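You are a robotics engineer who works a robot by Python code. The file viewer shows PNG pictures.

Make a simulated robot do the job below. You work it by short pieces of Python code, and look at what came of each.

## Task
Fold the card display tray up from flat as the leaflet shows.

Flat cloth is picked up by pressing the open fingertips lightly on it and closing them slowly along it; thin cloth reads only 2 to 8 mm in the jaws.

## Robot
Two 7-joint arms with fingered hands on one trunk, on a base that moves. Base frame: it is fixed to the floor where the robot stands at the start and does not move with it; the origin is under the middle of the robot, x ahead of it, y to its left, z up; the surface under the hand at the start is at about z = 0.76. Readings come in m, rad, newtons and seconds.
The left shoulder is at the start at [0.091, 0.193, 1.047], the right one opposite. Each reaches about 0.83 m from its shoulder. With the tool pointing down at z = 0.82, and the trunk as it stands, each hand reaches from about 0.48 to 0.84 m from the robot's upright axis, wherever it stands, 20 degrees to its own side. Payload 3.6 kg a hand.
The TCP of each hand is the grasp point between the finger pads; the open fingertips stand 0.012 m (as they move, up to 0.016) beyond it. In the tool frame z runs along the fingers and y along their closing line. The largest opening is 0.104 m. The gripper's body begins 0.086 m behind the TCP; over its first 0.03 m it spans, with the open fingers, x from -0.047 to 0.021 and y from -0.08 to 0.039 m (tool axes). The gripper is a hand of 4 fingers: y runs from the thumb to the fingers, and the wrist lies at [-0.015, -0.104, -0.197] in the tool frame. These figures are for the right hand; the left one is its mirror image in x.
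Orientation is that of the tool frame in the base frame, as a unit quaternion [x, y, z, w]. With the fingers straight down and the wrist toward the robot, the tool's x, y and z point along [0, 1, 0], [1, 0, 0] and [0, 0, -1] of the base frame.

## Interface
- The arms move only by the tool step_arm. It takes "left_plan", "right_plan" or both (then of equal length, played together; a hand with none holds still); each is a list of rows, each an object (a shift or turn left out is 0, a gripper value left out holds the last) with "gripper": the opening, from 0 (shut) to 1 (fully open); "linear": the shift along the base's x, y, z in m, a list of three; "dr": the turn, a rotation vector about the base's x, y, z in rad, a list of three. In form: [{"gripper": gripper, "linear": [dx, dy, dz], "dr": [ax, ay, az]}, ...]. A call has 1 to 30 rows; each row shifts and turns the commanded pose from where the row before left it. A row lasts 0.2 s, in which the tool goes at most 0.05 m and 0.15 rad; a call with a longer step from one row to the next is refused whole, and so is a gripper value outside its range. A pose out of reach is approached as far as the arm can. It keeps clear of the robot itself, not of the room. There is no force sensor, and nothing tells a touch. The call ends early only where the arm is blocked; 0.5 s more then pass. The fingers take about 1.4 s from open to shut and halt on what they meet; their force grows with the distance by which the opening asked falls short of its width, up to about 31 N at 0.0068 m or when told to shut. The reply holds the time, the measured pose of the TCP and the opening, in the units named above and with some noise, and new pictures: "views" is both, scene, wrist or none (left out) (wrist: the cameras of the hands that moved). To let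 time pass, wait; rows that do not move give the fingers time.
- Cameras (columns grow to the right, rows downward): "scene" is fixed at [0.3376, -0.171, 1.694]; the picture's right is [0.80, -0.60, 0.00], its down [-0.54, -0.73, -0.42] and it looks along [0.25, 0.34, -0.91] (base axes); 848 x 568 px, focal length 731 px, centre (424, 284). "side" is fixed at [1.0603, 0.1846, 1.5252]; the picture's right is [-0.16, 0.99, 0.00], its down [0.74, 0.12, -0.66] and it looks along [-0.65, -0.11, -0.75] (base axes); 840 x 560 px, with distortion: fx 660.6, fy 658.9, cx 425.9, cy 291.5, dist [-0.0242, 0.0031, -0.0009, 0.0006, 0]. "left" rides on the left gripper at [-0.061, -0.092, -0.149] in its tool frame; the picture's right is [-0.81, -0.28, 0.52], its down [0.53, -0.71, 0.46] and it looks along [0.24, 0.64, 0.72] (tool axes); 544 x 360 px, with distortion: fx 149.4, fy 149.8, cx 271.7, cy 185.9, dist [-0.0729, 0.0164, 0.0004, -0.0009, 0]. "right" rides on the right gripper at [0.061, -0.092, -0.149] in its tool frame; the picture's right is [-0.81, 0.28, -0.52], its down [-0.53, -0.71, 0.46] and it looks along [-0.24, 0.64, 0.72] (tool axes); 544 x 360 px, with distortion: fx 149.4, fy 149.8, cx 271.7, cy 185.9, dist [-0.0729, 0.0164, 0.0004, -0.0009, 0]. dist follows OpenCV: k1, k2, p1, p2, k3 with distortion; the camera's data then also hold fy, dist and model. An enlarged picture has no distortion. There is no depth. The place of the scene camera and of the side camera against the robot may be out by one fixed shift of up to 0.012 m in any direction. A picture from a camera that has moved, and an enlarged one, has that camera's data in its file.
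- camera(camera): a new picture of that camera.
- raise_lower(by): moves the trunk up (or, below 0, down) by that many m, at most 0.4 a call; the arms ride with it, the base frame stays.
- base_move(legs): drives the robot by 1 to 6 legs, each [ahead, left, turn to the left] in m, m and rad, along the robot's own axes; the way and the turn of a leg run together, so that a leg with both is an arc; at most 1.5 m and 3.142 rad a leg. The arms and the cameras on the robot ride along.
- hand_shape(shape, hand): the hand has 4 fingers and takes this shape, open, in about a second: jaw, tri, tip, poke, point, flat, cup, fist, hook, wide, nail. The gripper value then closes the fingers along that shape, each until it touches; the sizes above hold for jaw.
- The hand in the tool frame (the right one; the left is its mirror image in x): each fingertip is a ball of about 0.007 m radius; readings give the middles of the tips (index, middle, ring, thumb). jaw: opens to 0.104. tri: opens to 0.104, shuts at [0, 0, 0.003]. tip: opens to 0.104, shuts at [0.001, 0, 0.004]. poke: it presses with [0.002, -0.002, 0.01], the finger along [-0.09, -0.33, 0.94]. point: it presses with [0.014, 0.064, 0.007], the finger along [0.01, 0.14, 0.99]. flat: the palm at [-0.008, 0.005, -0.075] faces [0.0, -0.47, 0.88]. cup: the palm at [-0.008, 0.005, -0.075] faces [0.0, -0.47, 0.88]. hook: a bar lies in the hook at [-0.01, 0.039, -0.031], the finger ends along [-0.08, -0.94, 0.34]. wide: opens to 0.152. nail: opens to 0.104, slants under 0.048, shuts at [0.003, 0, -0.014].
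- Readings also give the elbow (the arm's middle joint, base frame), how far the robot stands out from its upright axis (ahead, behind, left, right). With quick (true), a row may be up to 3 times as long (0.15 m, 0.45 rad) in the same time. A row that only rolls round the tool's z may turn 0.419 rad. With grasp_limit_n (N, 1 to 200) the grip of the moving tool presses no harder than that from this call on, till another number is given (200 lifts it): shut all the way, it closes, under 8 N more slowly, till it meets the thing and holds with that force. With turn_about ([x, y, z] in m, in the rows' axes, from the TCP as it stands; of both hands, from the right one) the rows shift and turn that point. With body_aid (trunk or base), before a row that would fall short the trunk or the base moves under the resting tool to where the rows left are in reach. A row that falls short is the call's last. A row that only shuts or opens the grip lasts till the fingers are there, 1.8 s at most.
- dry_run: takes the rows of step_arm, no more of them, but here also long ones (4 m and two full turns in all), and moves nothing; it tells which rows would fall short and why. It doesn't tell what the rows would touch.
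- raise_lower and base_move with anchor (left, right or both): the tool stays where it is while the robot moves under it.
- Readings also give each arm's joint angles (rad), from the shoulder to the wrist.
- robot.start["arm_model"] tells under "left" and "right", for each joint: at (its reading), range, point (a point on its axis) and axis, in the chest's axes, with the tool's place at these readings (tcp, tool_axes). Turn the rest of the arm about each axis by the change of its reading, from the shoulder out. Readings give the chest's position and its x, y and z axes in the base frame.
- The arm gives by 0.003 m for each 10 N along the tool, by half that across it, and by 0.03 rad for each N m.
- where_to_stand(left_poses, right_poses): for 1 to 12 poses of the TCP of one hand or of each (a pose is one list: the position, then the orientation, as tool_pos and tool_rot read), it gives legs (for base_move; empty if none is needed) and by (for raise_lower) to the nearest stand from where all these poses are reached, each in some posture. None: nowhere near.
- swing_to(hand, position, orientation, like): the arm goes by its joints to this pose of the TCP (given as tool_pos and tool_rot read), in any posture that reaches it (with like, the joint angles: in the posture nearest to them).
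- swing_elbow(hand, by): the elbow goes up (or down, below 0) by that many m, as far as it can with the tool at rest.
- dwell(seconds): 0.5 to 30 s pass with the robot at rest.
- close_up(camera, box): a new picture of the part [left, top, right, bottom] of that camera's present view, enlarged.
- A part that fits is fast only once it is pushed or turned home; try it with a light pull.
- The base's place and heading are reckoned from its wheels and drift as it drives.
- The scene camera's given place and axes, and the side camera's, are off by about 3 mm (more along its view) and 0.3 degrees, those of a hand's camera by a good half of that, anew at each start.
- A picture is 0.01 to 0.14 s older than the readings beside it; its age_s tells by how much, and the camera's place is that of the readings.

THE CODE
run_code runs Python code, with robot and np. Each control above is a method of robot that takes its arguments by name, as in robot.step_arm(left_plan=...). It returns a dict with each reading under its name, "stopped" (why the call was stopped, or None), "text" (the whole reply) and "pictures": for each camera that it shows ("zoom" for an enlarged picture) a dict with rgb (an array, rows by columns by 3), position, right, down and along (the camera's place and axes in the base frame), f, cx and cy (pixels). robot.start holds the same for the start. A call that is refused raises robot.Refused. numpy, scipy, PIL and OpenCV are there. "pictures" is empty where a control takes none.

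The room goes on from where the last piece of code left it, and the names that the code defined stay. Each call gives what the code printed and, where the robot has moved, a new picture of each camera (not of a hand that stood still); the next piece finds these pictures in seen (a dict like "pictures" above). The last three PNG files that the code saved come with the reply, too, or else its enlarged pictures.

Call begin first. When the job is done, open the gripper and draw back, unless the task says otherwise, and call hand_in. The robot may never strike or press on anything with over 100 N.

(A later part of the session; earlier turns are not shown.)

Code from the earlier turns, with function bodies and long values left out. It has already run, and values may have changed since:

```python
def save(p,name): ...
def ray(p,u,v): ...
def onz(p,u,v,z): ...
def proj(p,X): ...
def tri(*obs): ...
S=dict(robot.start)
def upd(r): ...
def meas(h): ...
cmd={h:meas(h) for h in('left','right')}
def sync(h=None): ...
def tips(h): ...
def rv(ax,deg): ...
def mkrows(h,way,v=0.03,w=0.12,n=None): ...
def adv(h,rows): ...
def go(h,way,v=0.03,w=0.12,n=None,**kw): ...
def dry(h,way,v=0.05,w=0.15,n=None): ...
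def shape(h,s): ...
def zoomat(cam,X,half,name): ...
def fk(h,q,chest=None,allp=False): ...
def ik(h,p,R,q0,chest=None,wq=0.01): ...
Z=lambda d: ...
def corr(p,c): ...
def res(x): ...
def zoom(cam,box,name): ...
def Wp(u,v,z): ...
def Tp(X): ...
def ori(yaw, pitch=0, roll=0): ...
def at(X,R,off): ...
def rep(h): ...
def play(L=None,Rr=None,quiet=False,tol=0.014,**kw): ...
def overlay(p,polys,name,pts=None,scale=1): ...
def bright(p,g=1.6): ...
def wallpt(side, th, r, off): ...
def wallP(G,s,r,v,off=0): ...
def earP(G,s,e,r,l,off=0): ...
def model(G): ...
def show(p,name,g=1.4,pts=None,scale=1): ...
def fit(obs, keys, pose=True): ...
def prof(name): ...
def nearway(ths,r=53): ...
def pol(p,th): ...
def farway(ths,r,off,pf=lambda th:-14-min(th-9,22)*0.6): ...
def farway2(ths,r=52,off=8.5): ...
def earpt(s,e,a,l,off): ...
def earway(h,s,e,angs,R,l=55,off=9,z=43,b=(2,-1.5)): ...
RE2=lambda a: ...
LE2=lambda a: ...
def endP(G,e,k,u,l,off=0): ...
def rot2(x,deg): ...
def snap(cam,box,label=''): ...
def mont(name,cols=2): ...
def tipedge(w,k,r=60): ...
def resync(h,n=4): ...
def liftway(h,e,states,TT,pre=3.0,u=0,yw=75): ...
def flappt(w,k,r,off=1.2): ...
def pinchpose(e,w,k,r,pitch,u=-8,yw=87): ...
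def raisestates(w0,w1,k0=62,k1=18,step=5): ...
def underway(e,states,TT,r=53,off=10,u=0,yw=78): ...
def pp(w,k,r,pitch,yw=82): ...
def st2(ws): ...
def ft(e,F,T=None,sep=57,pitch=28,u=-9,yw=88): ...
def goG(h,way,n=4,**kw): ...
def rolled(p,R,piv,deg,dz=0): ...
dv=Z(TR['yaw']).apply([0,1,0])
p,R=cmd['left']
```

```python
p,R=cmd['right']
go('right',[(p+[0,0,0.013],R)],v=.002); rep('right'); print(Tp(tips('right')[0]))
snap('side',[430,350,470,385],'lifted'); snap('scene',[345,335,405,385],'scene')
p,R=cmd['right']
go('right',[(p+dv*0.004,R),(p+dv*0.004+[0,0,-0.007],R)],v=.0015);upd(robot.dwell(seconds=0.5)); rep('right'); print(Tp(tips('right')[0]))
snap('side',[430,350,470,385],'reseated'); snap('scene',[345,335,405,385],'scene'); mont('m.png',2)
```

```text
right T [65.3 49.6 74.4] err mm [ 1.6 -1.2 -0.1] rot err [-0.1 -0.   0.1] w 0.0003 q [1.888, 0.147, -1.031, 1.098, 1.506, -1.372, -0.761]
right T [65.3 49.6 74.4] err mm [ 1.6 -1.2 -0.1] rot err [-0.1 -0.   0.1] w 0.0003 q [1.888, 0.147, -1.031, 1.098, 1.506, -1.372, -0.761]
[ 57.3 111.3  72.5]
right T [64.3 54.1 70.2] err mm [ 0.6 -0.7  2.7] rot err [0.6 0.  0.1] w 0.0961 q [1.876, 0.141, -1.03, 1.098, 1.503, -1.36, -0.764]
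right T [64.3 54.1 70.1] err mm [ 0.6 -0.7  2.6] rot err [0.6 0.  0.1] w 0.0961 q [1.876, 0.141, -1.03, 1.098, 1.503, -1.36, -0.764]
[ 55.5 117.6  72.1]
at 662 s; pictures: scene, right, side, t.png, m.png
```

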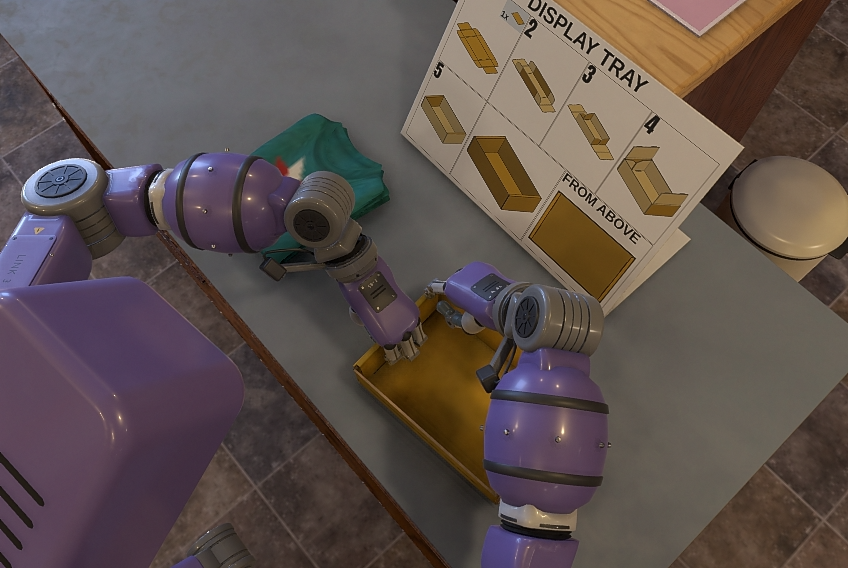

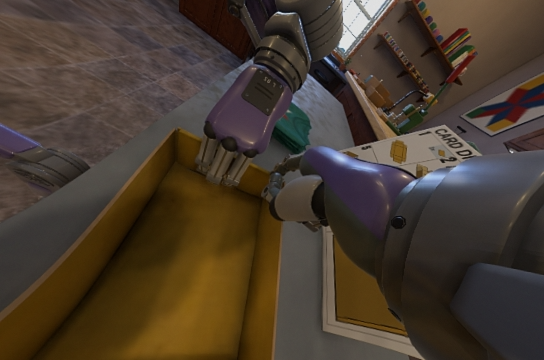

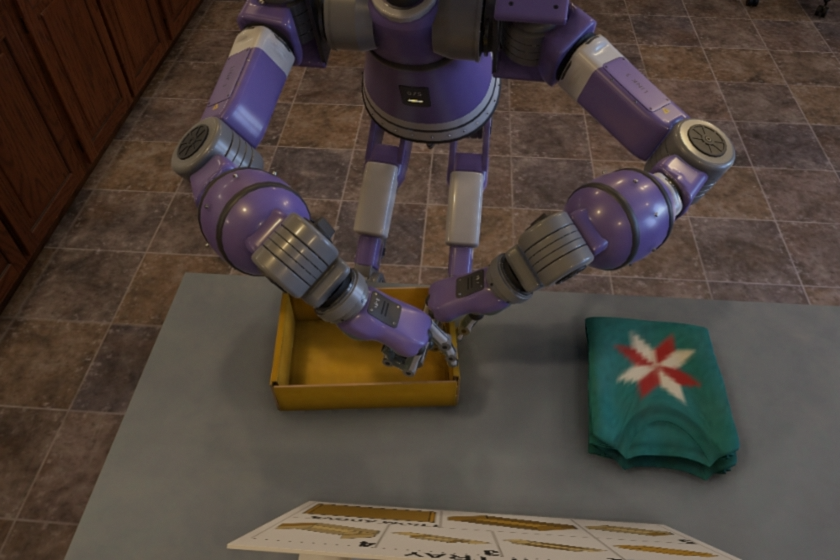

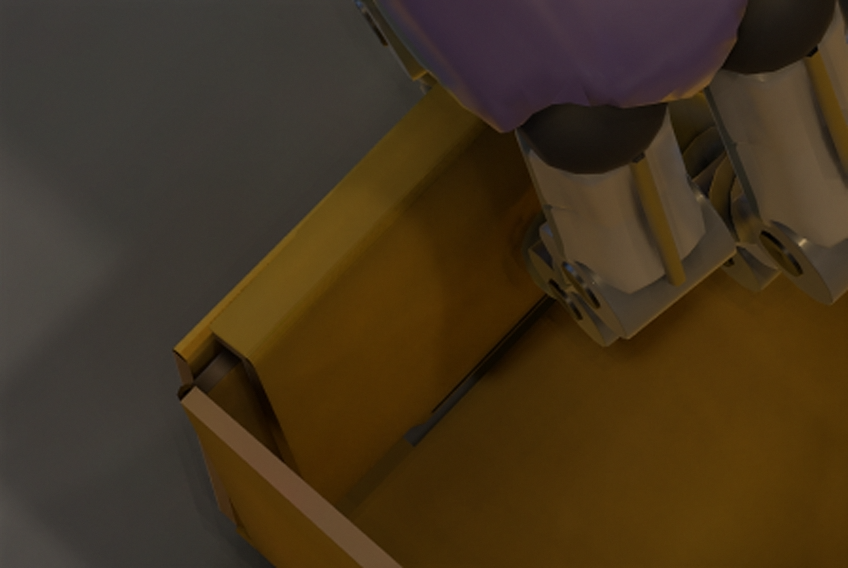

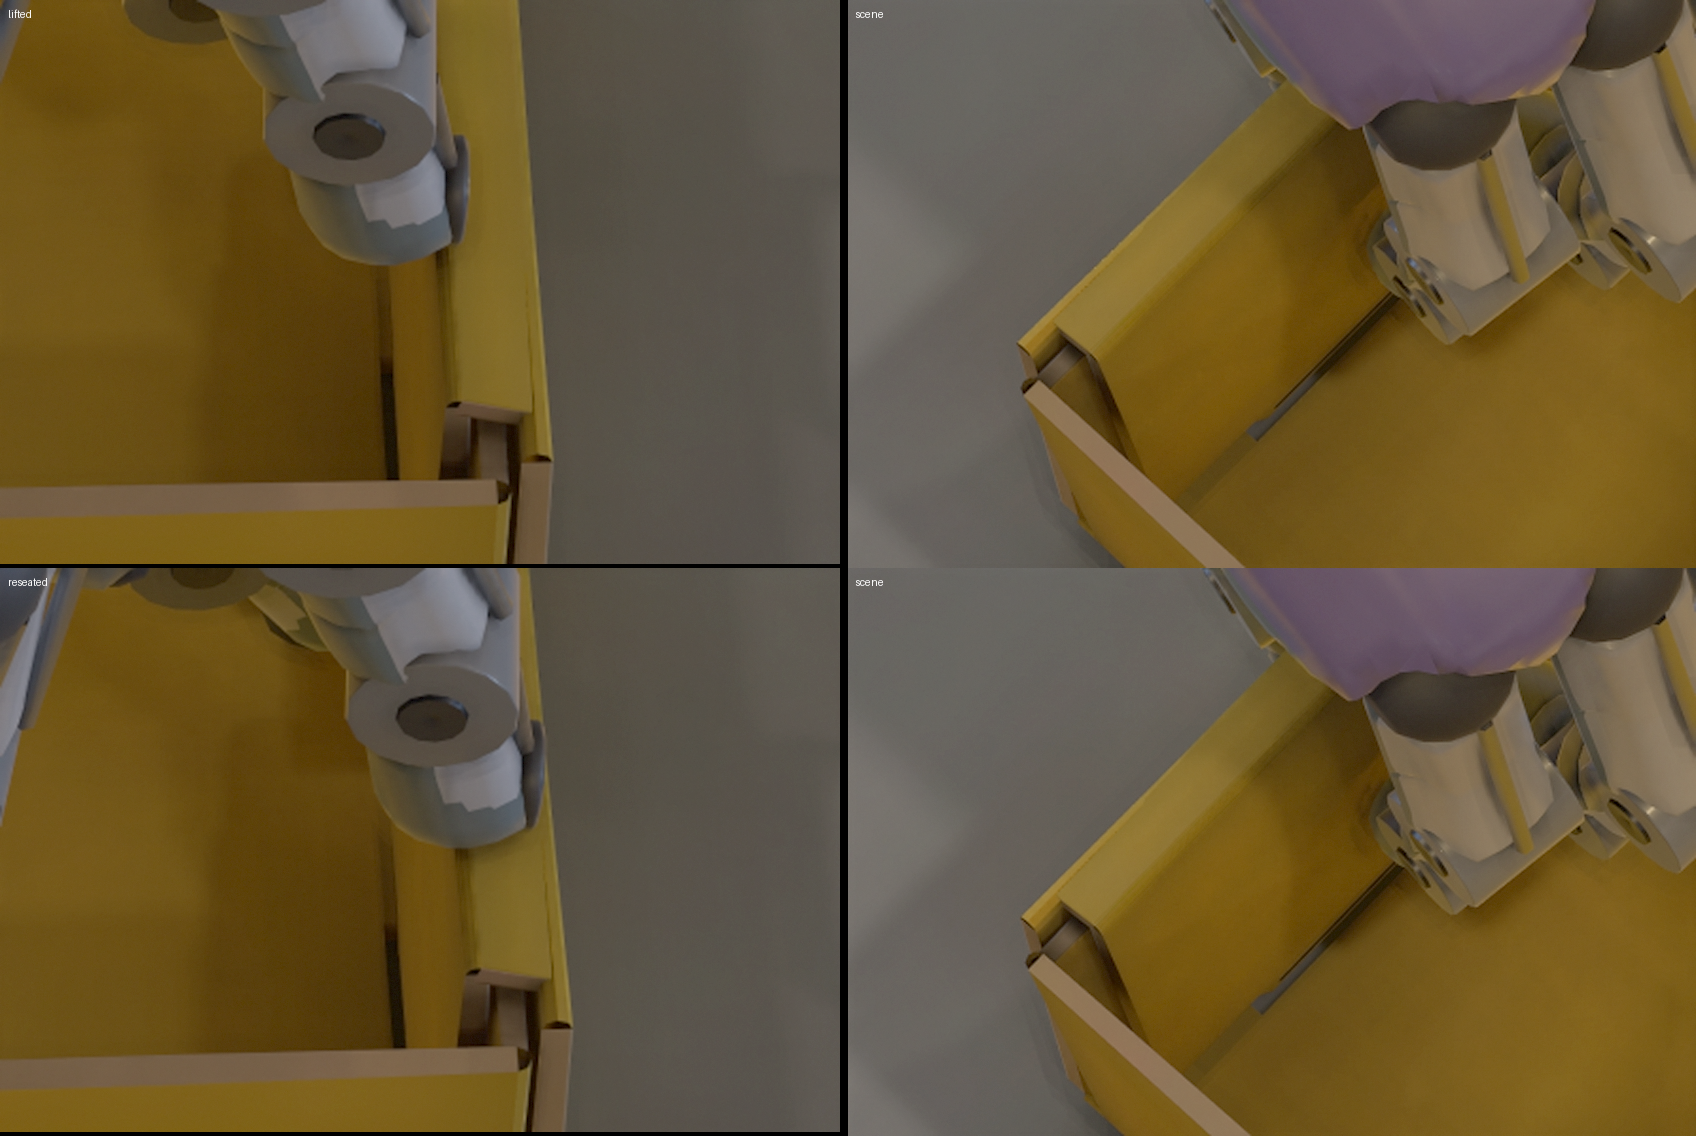

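```python
p,R=cmd['right']
go('right',[(p+[0,0,-0.006]-dv*0.0005,R)],v=.001); upd(robot.dwell(seconds=0.5)); rep('right'); print(Tp(tips('right')[0]))
snap('side',[430,350,470,385],'pressed'); snap('scene',[345,335,405,385],'scene')
p,R=cmd['left']
goG('left',[(p,R,0.16)]); upd(robot.dwell(seconds=1.5)); rep('left'); rep('right'); print([Tp(t) for t in tips('left')],Tp(tips('right')[0]))
snap('side',[430,350,470,385],'opened'); snap('scene',[345,335,405,385],'scene'); snap('scene',[405,285,455,335],'scene'); snap('right',[175,145,215,180],'right'); mont('m.png',2)
```

```text
right T [64.9 54.2 67.4] err mm [ 1.2 -0.1  5.9] rot err [ 1.1  0.  -0.1] w 0.0002 q [1.864, 0.147, -1.023, 1.1, 1.504, -1.349, -0.773]
right T [65.9 54.2 68.8] err mm [ 2.2 -0.1  7.3] rot err [ 1.6 -0.1 -0.2] w 0.0961 q [1.862, 0.148, -1.021, 1.105, 1.506, -1.346, -0.771]
[ 58.8 118.3  72.1]
left T [-25.  114.7  26.1] err mm [-1.  -0.5 -1.4] rot err [-0.2  0.2  0. ] w 0.0162 q [1.665, 0.937, -1.098, 1.798, 1.765, -1.134, -0.773]
left T [-25.1 114.6  26.2] err mm [-1.1 -0.6 -1.3] rot err [-0.2  0.2  0. ] w 0.0162 q [1.665, 0.937, -1.098, 1.798, 1.765, -1.134, -0.773]
right T [63.8 54.9 67.5] err mm [0.1 0.6 6. ] rot err [1.6 0.1 0.1] w 0.0 q [1.862, 0.148, -1.019, 1.103, 1.51, -1.349, -0.775]
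[array([-30.7,  99. ,  23.5]), array([-14.2,  99.9,  22.5]), array([  3.6, 100. ,  27.3]), array([-26. , 130.7,  21.9])] [ 55.2 117.8  68.8]
at 668 s; pictures: scene, right, left, side, t.png, m.png
```

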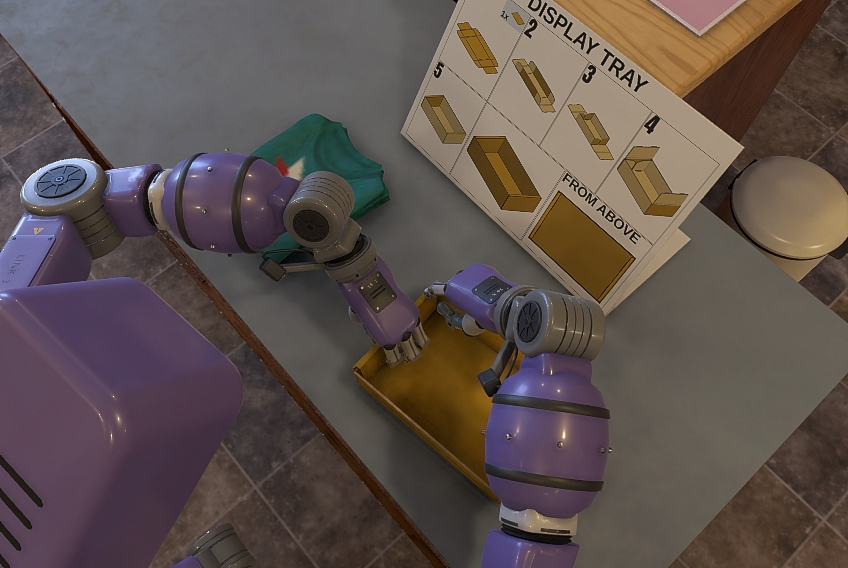

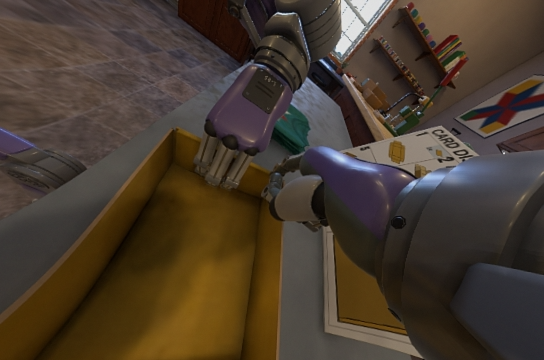

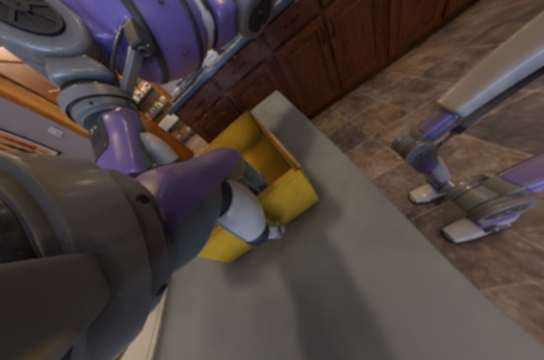

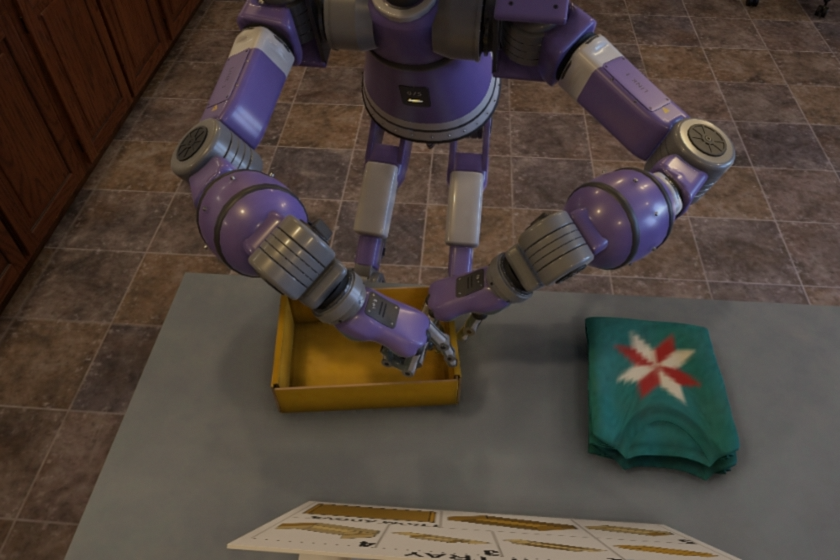

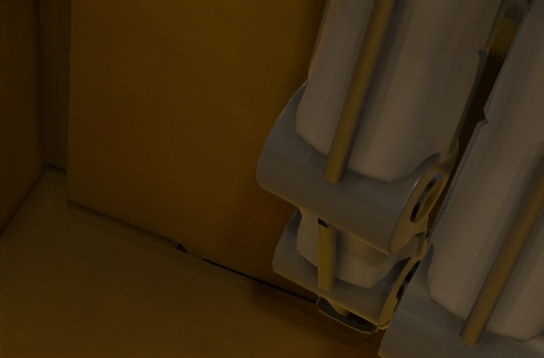

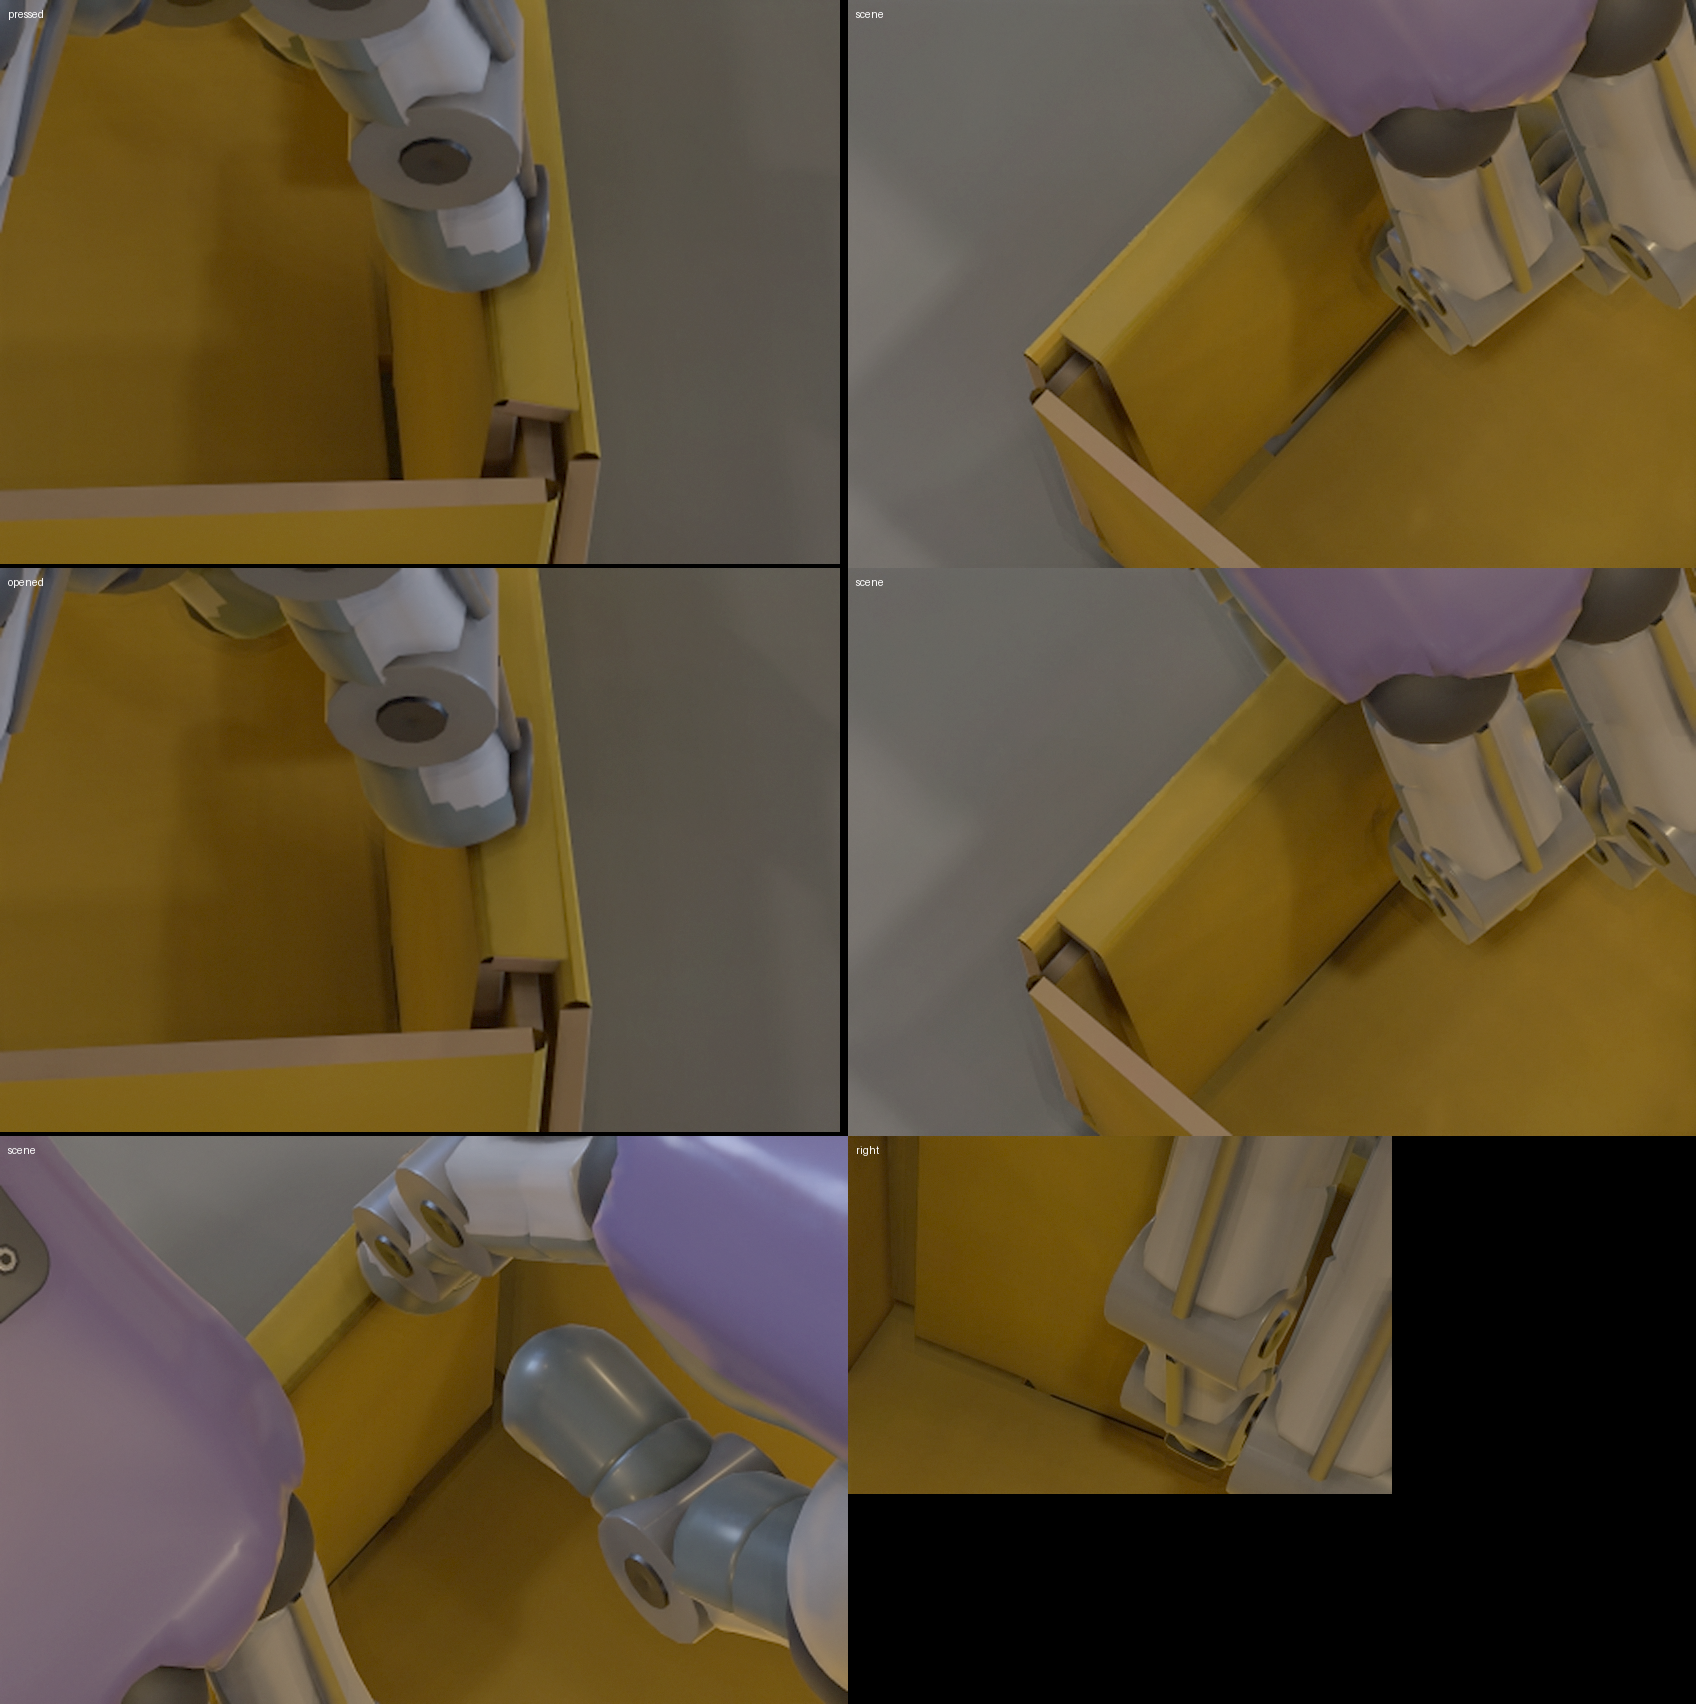

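```python
p,R=cmd['left']
goG('left',[(p,R,0.28)]); upd(robot.dwell(seconds=1.0)); rep('left')
snap('scene',[345,335,405,385],'left open')
p,R=cmd['right']
go('right',[(p+[0,0,0.012],R)],v=.001); go('right',[(p+[0,0,0.035],R)],v=.005); upd(robot.dwell(seconds=2)); rep('right')
snap('scene',[345,335,405,385],'press off'); snap('side',[430,350,470,385],'press off'); snap('scene',[405,285,455,335],'scene'); mont('m.png',2)
```

```text
left T [-25.  114.5  26.2] err mm [-1.  -0.7 -1.3] rot err [-0.2  0.2  0. ] w 0.0283 q [1.667, 0.937, -1.098, 1.798, 1.765, -1.134, -0.773]
left T [-25.1 114.5  26.3] err mm [-1.1 -0.7 -1.2] rot err [-0.2  0.2  0. ] w 0.0283 q [1.667, 0.937, -1.098, 1.798, 1.765, -1.134, -0.773]
right T [63.7 53.  73.2] err mm [ 0.  -1.3 -0.3] rot err [-0.1 -0.  -0. ] w 0.0958 q [1.883, 0.14, -1.028, 1.1, 1.497, -1.372, -0.754]
right T [65.2 52.8 95.4] err mm [ 1.5 -1.5 -1.1] rot err [-0.1 -0.1  0.1] w 0.0958 q [1.92, 0.136, -1.011, 1.101, 1.508, -1.407, -0.735]
right T [65.2 52.8 95. ] err mm [ 1.5 -1.5 -1.5] rot err [-0.1 -0.   0.1] w 0.0958 q [1.92, 0.136, -1.011, 1.101, 1.508, -1.407, -0.735]
at 676 s; pictures: scene, right, left, side, t.png, m.png
```

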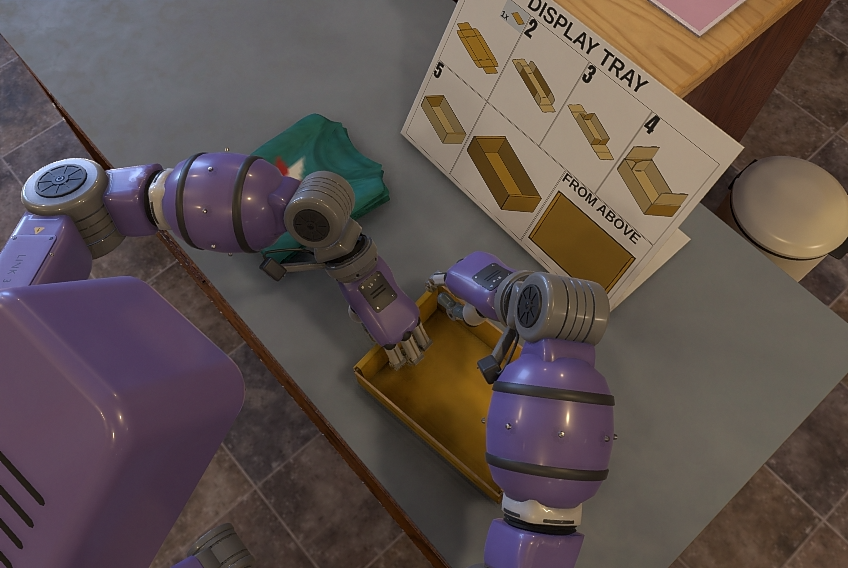

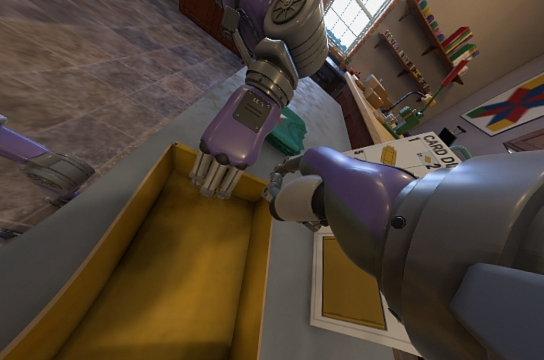

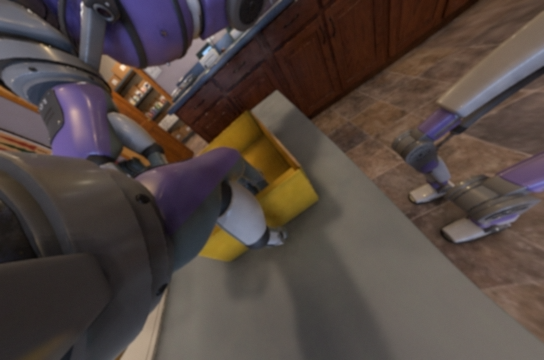

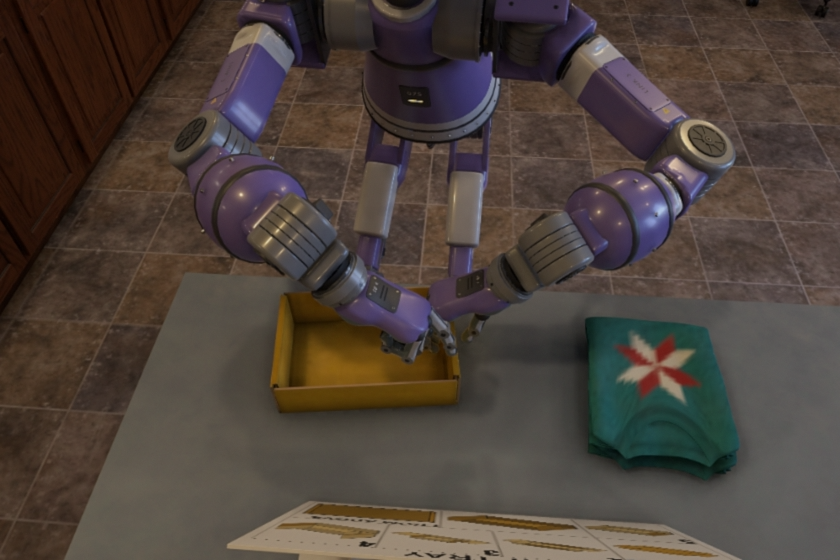

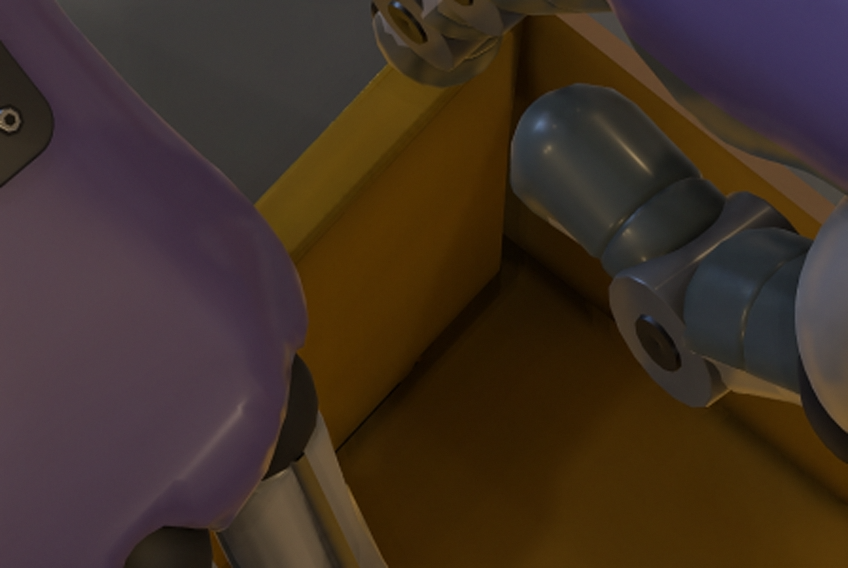

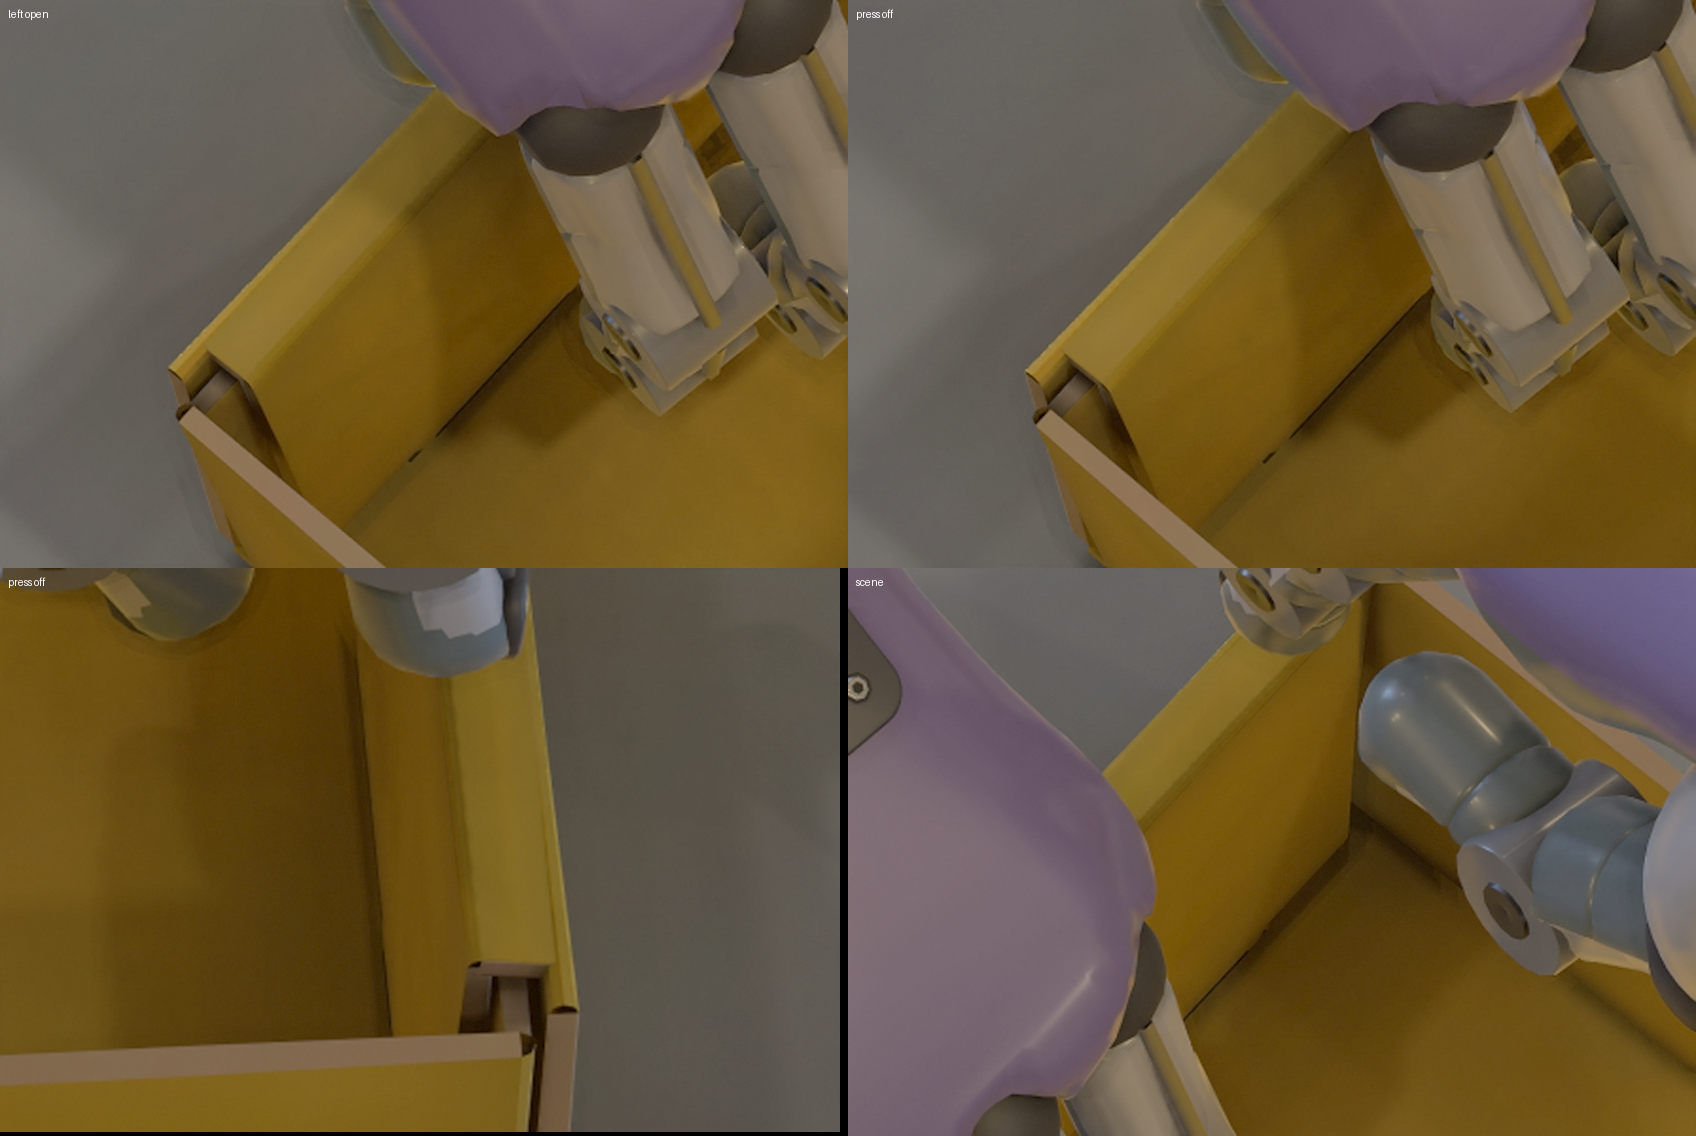

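```python
p,R=cmd['right']
go('right',[(p+[0,0,0.04],R),(p+[0,0,0.06]-dv*0.10,R),(Wp(0,-220,190),R)],v=.02)
p,R=cmd['left']
go('left',[(p+[0,0,0.085],R)],v=.008,grasp_limit_n=200); go('left',[(p+[0,0,0.15]+dv*0.10,R)],v=.02)
upd(robot.dwell(seconds=2))
snap('side',[240,260,500,430],'side'); snap('scene',[330,270,620,520],'scene'); mont('m.png',2)
```

```text
right T [   1.7 -219.7  191.6] err mm [1.7 0.3 1.6] rot err [-0.1 -0.1  0.1] w 0.0958 q [1.927, 0.74, -0.757, 1.374, 1.794, -1.778, -0.901]
left T [-24.7 113.9 111.3] err mm [-0.7 -1.3 -1.2] rot err [-0.2  0.2  0. ] w 0.0283 q [1.806, 0.93, -1.014, 1.822, 1.838, -1.288, -0.654]
left T [-24.7 214.1 176.2] err mm [-0.7 -1.1 -1.3] rot err [-0.3  0.2  0.1] w 0.0284 q [1.904, 1.11, -0.927, 1.717, 2.042, -1.496, -0.819]
at 687 s; pictures: scene, right, left, side, t.png, m.png
```

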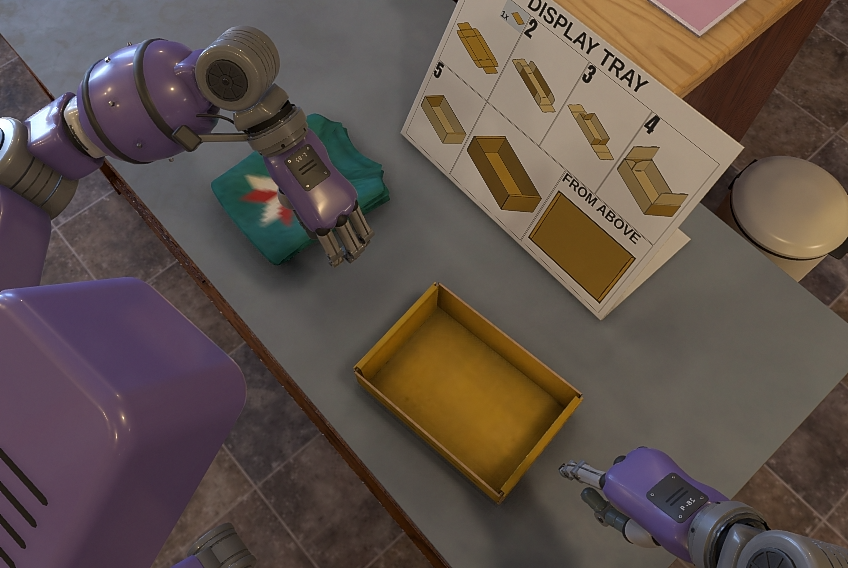

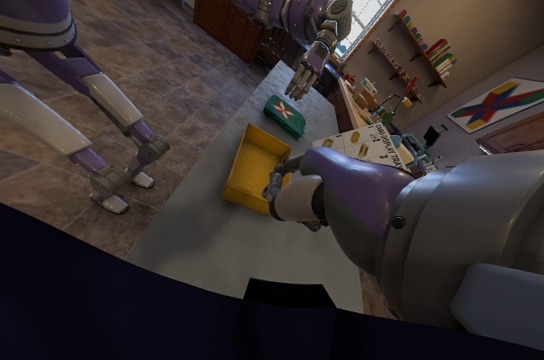

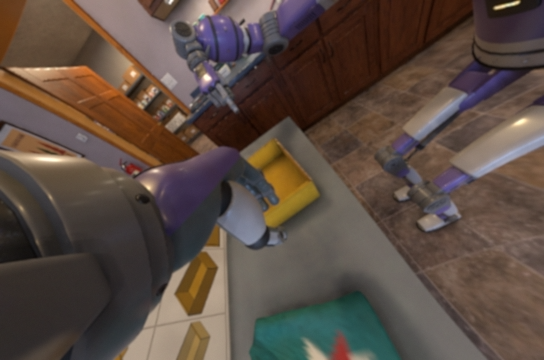

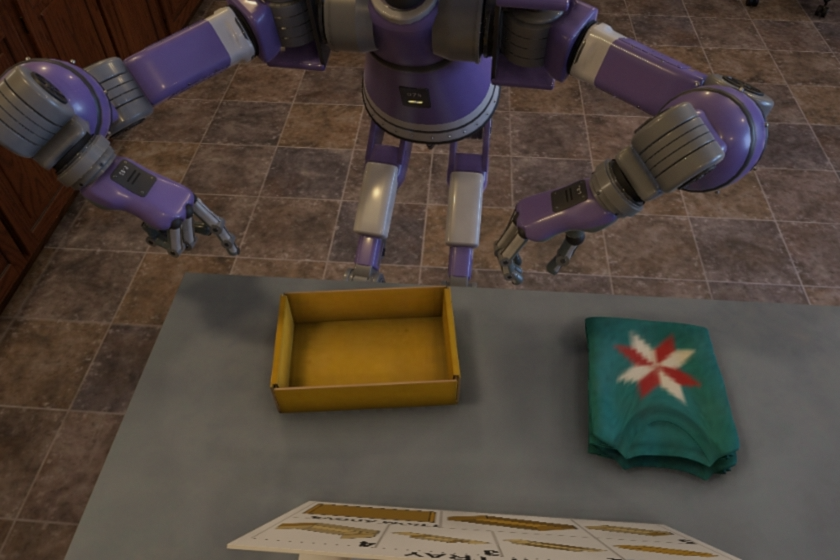

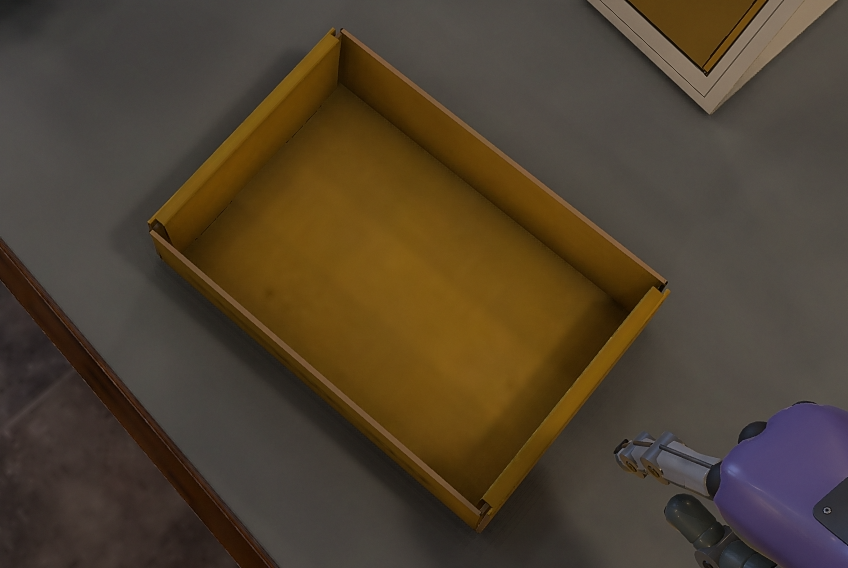

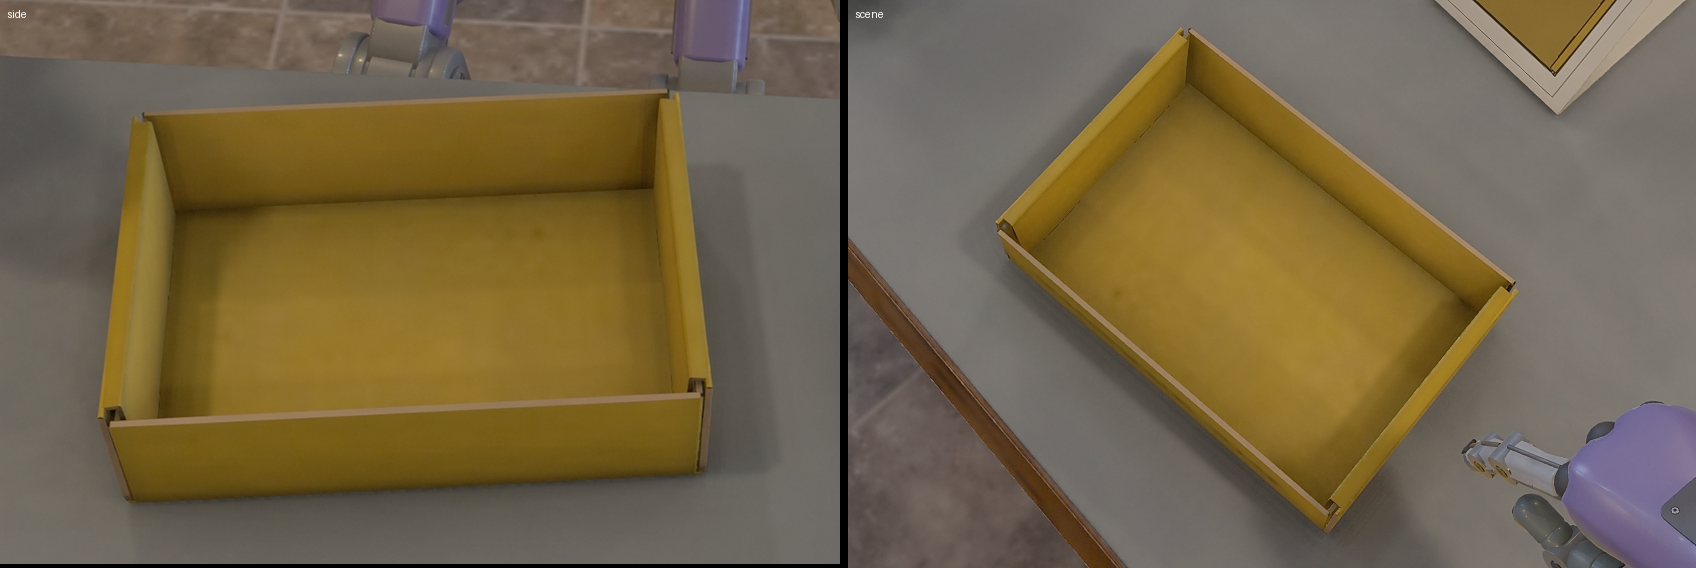

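```python
upd(robot.dwell(seconds=20))
snap('side',[258,368,298,400],'R spine'); snap('side',[435,362,475,394],'L spine')
snap('side',[262,315,322,390],'R tabs'); snap('scene',[360,290,460,385],'L tabs')
mont('m.png',2)
snap('scene',[400,0,750,320],'leaflet'); snap('left',[255,135,300,175],'R end from left cam'); mont('m2.png',2)
```

```text
at 707 s; pictures: scene, side, m.png, t.png, m2.png
```

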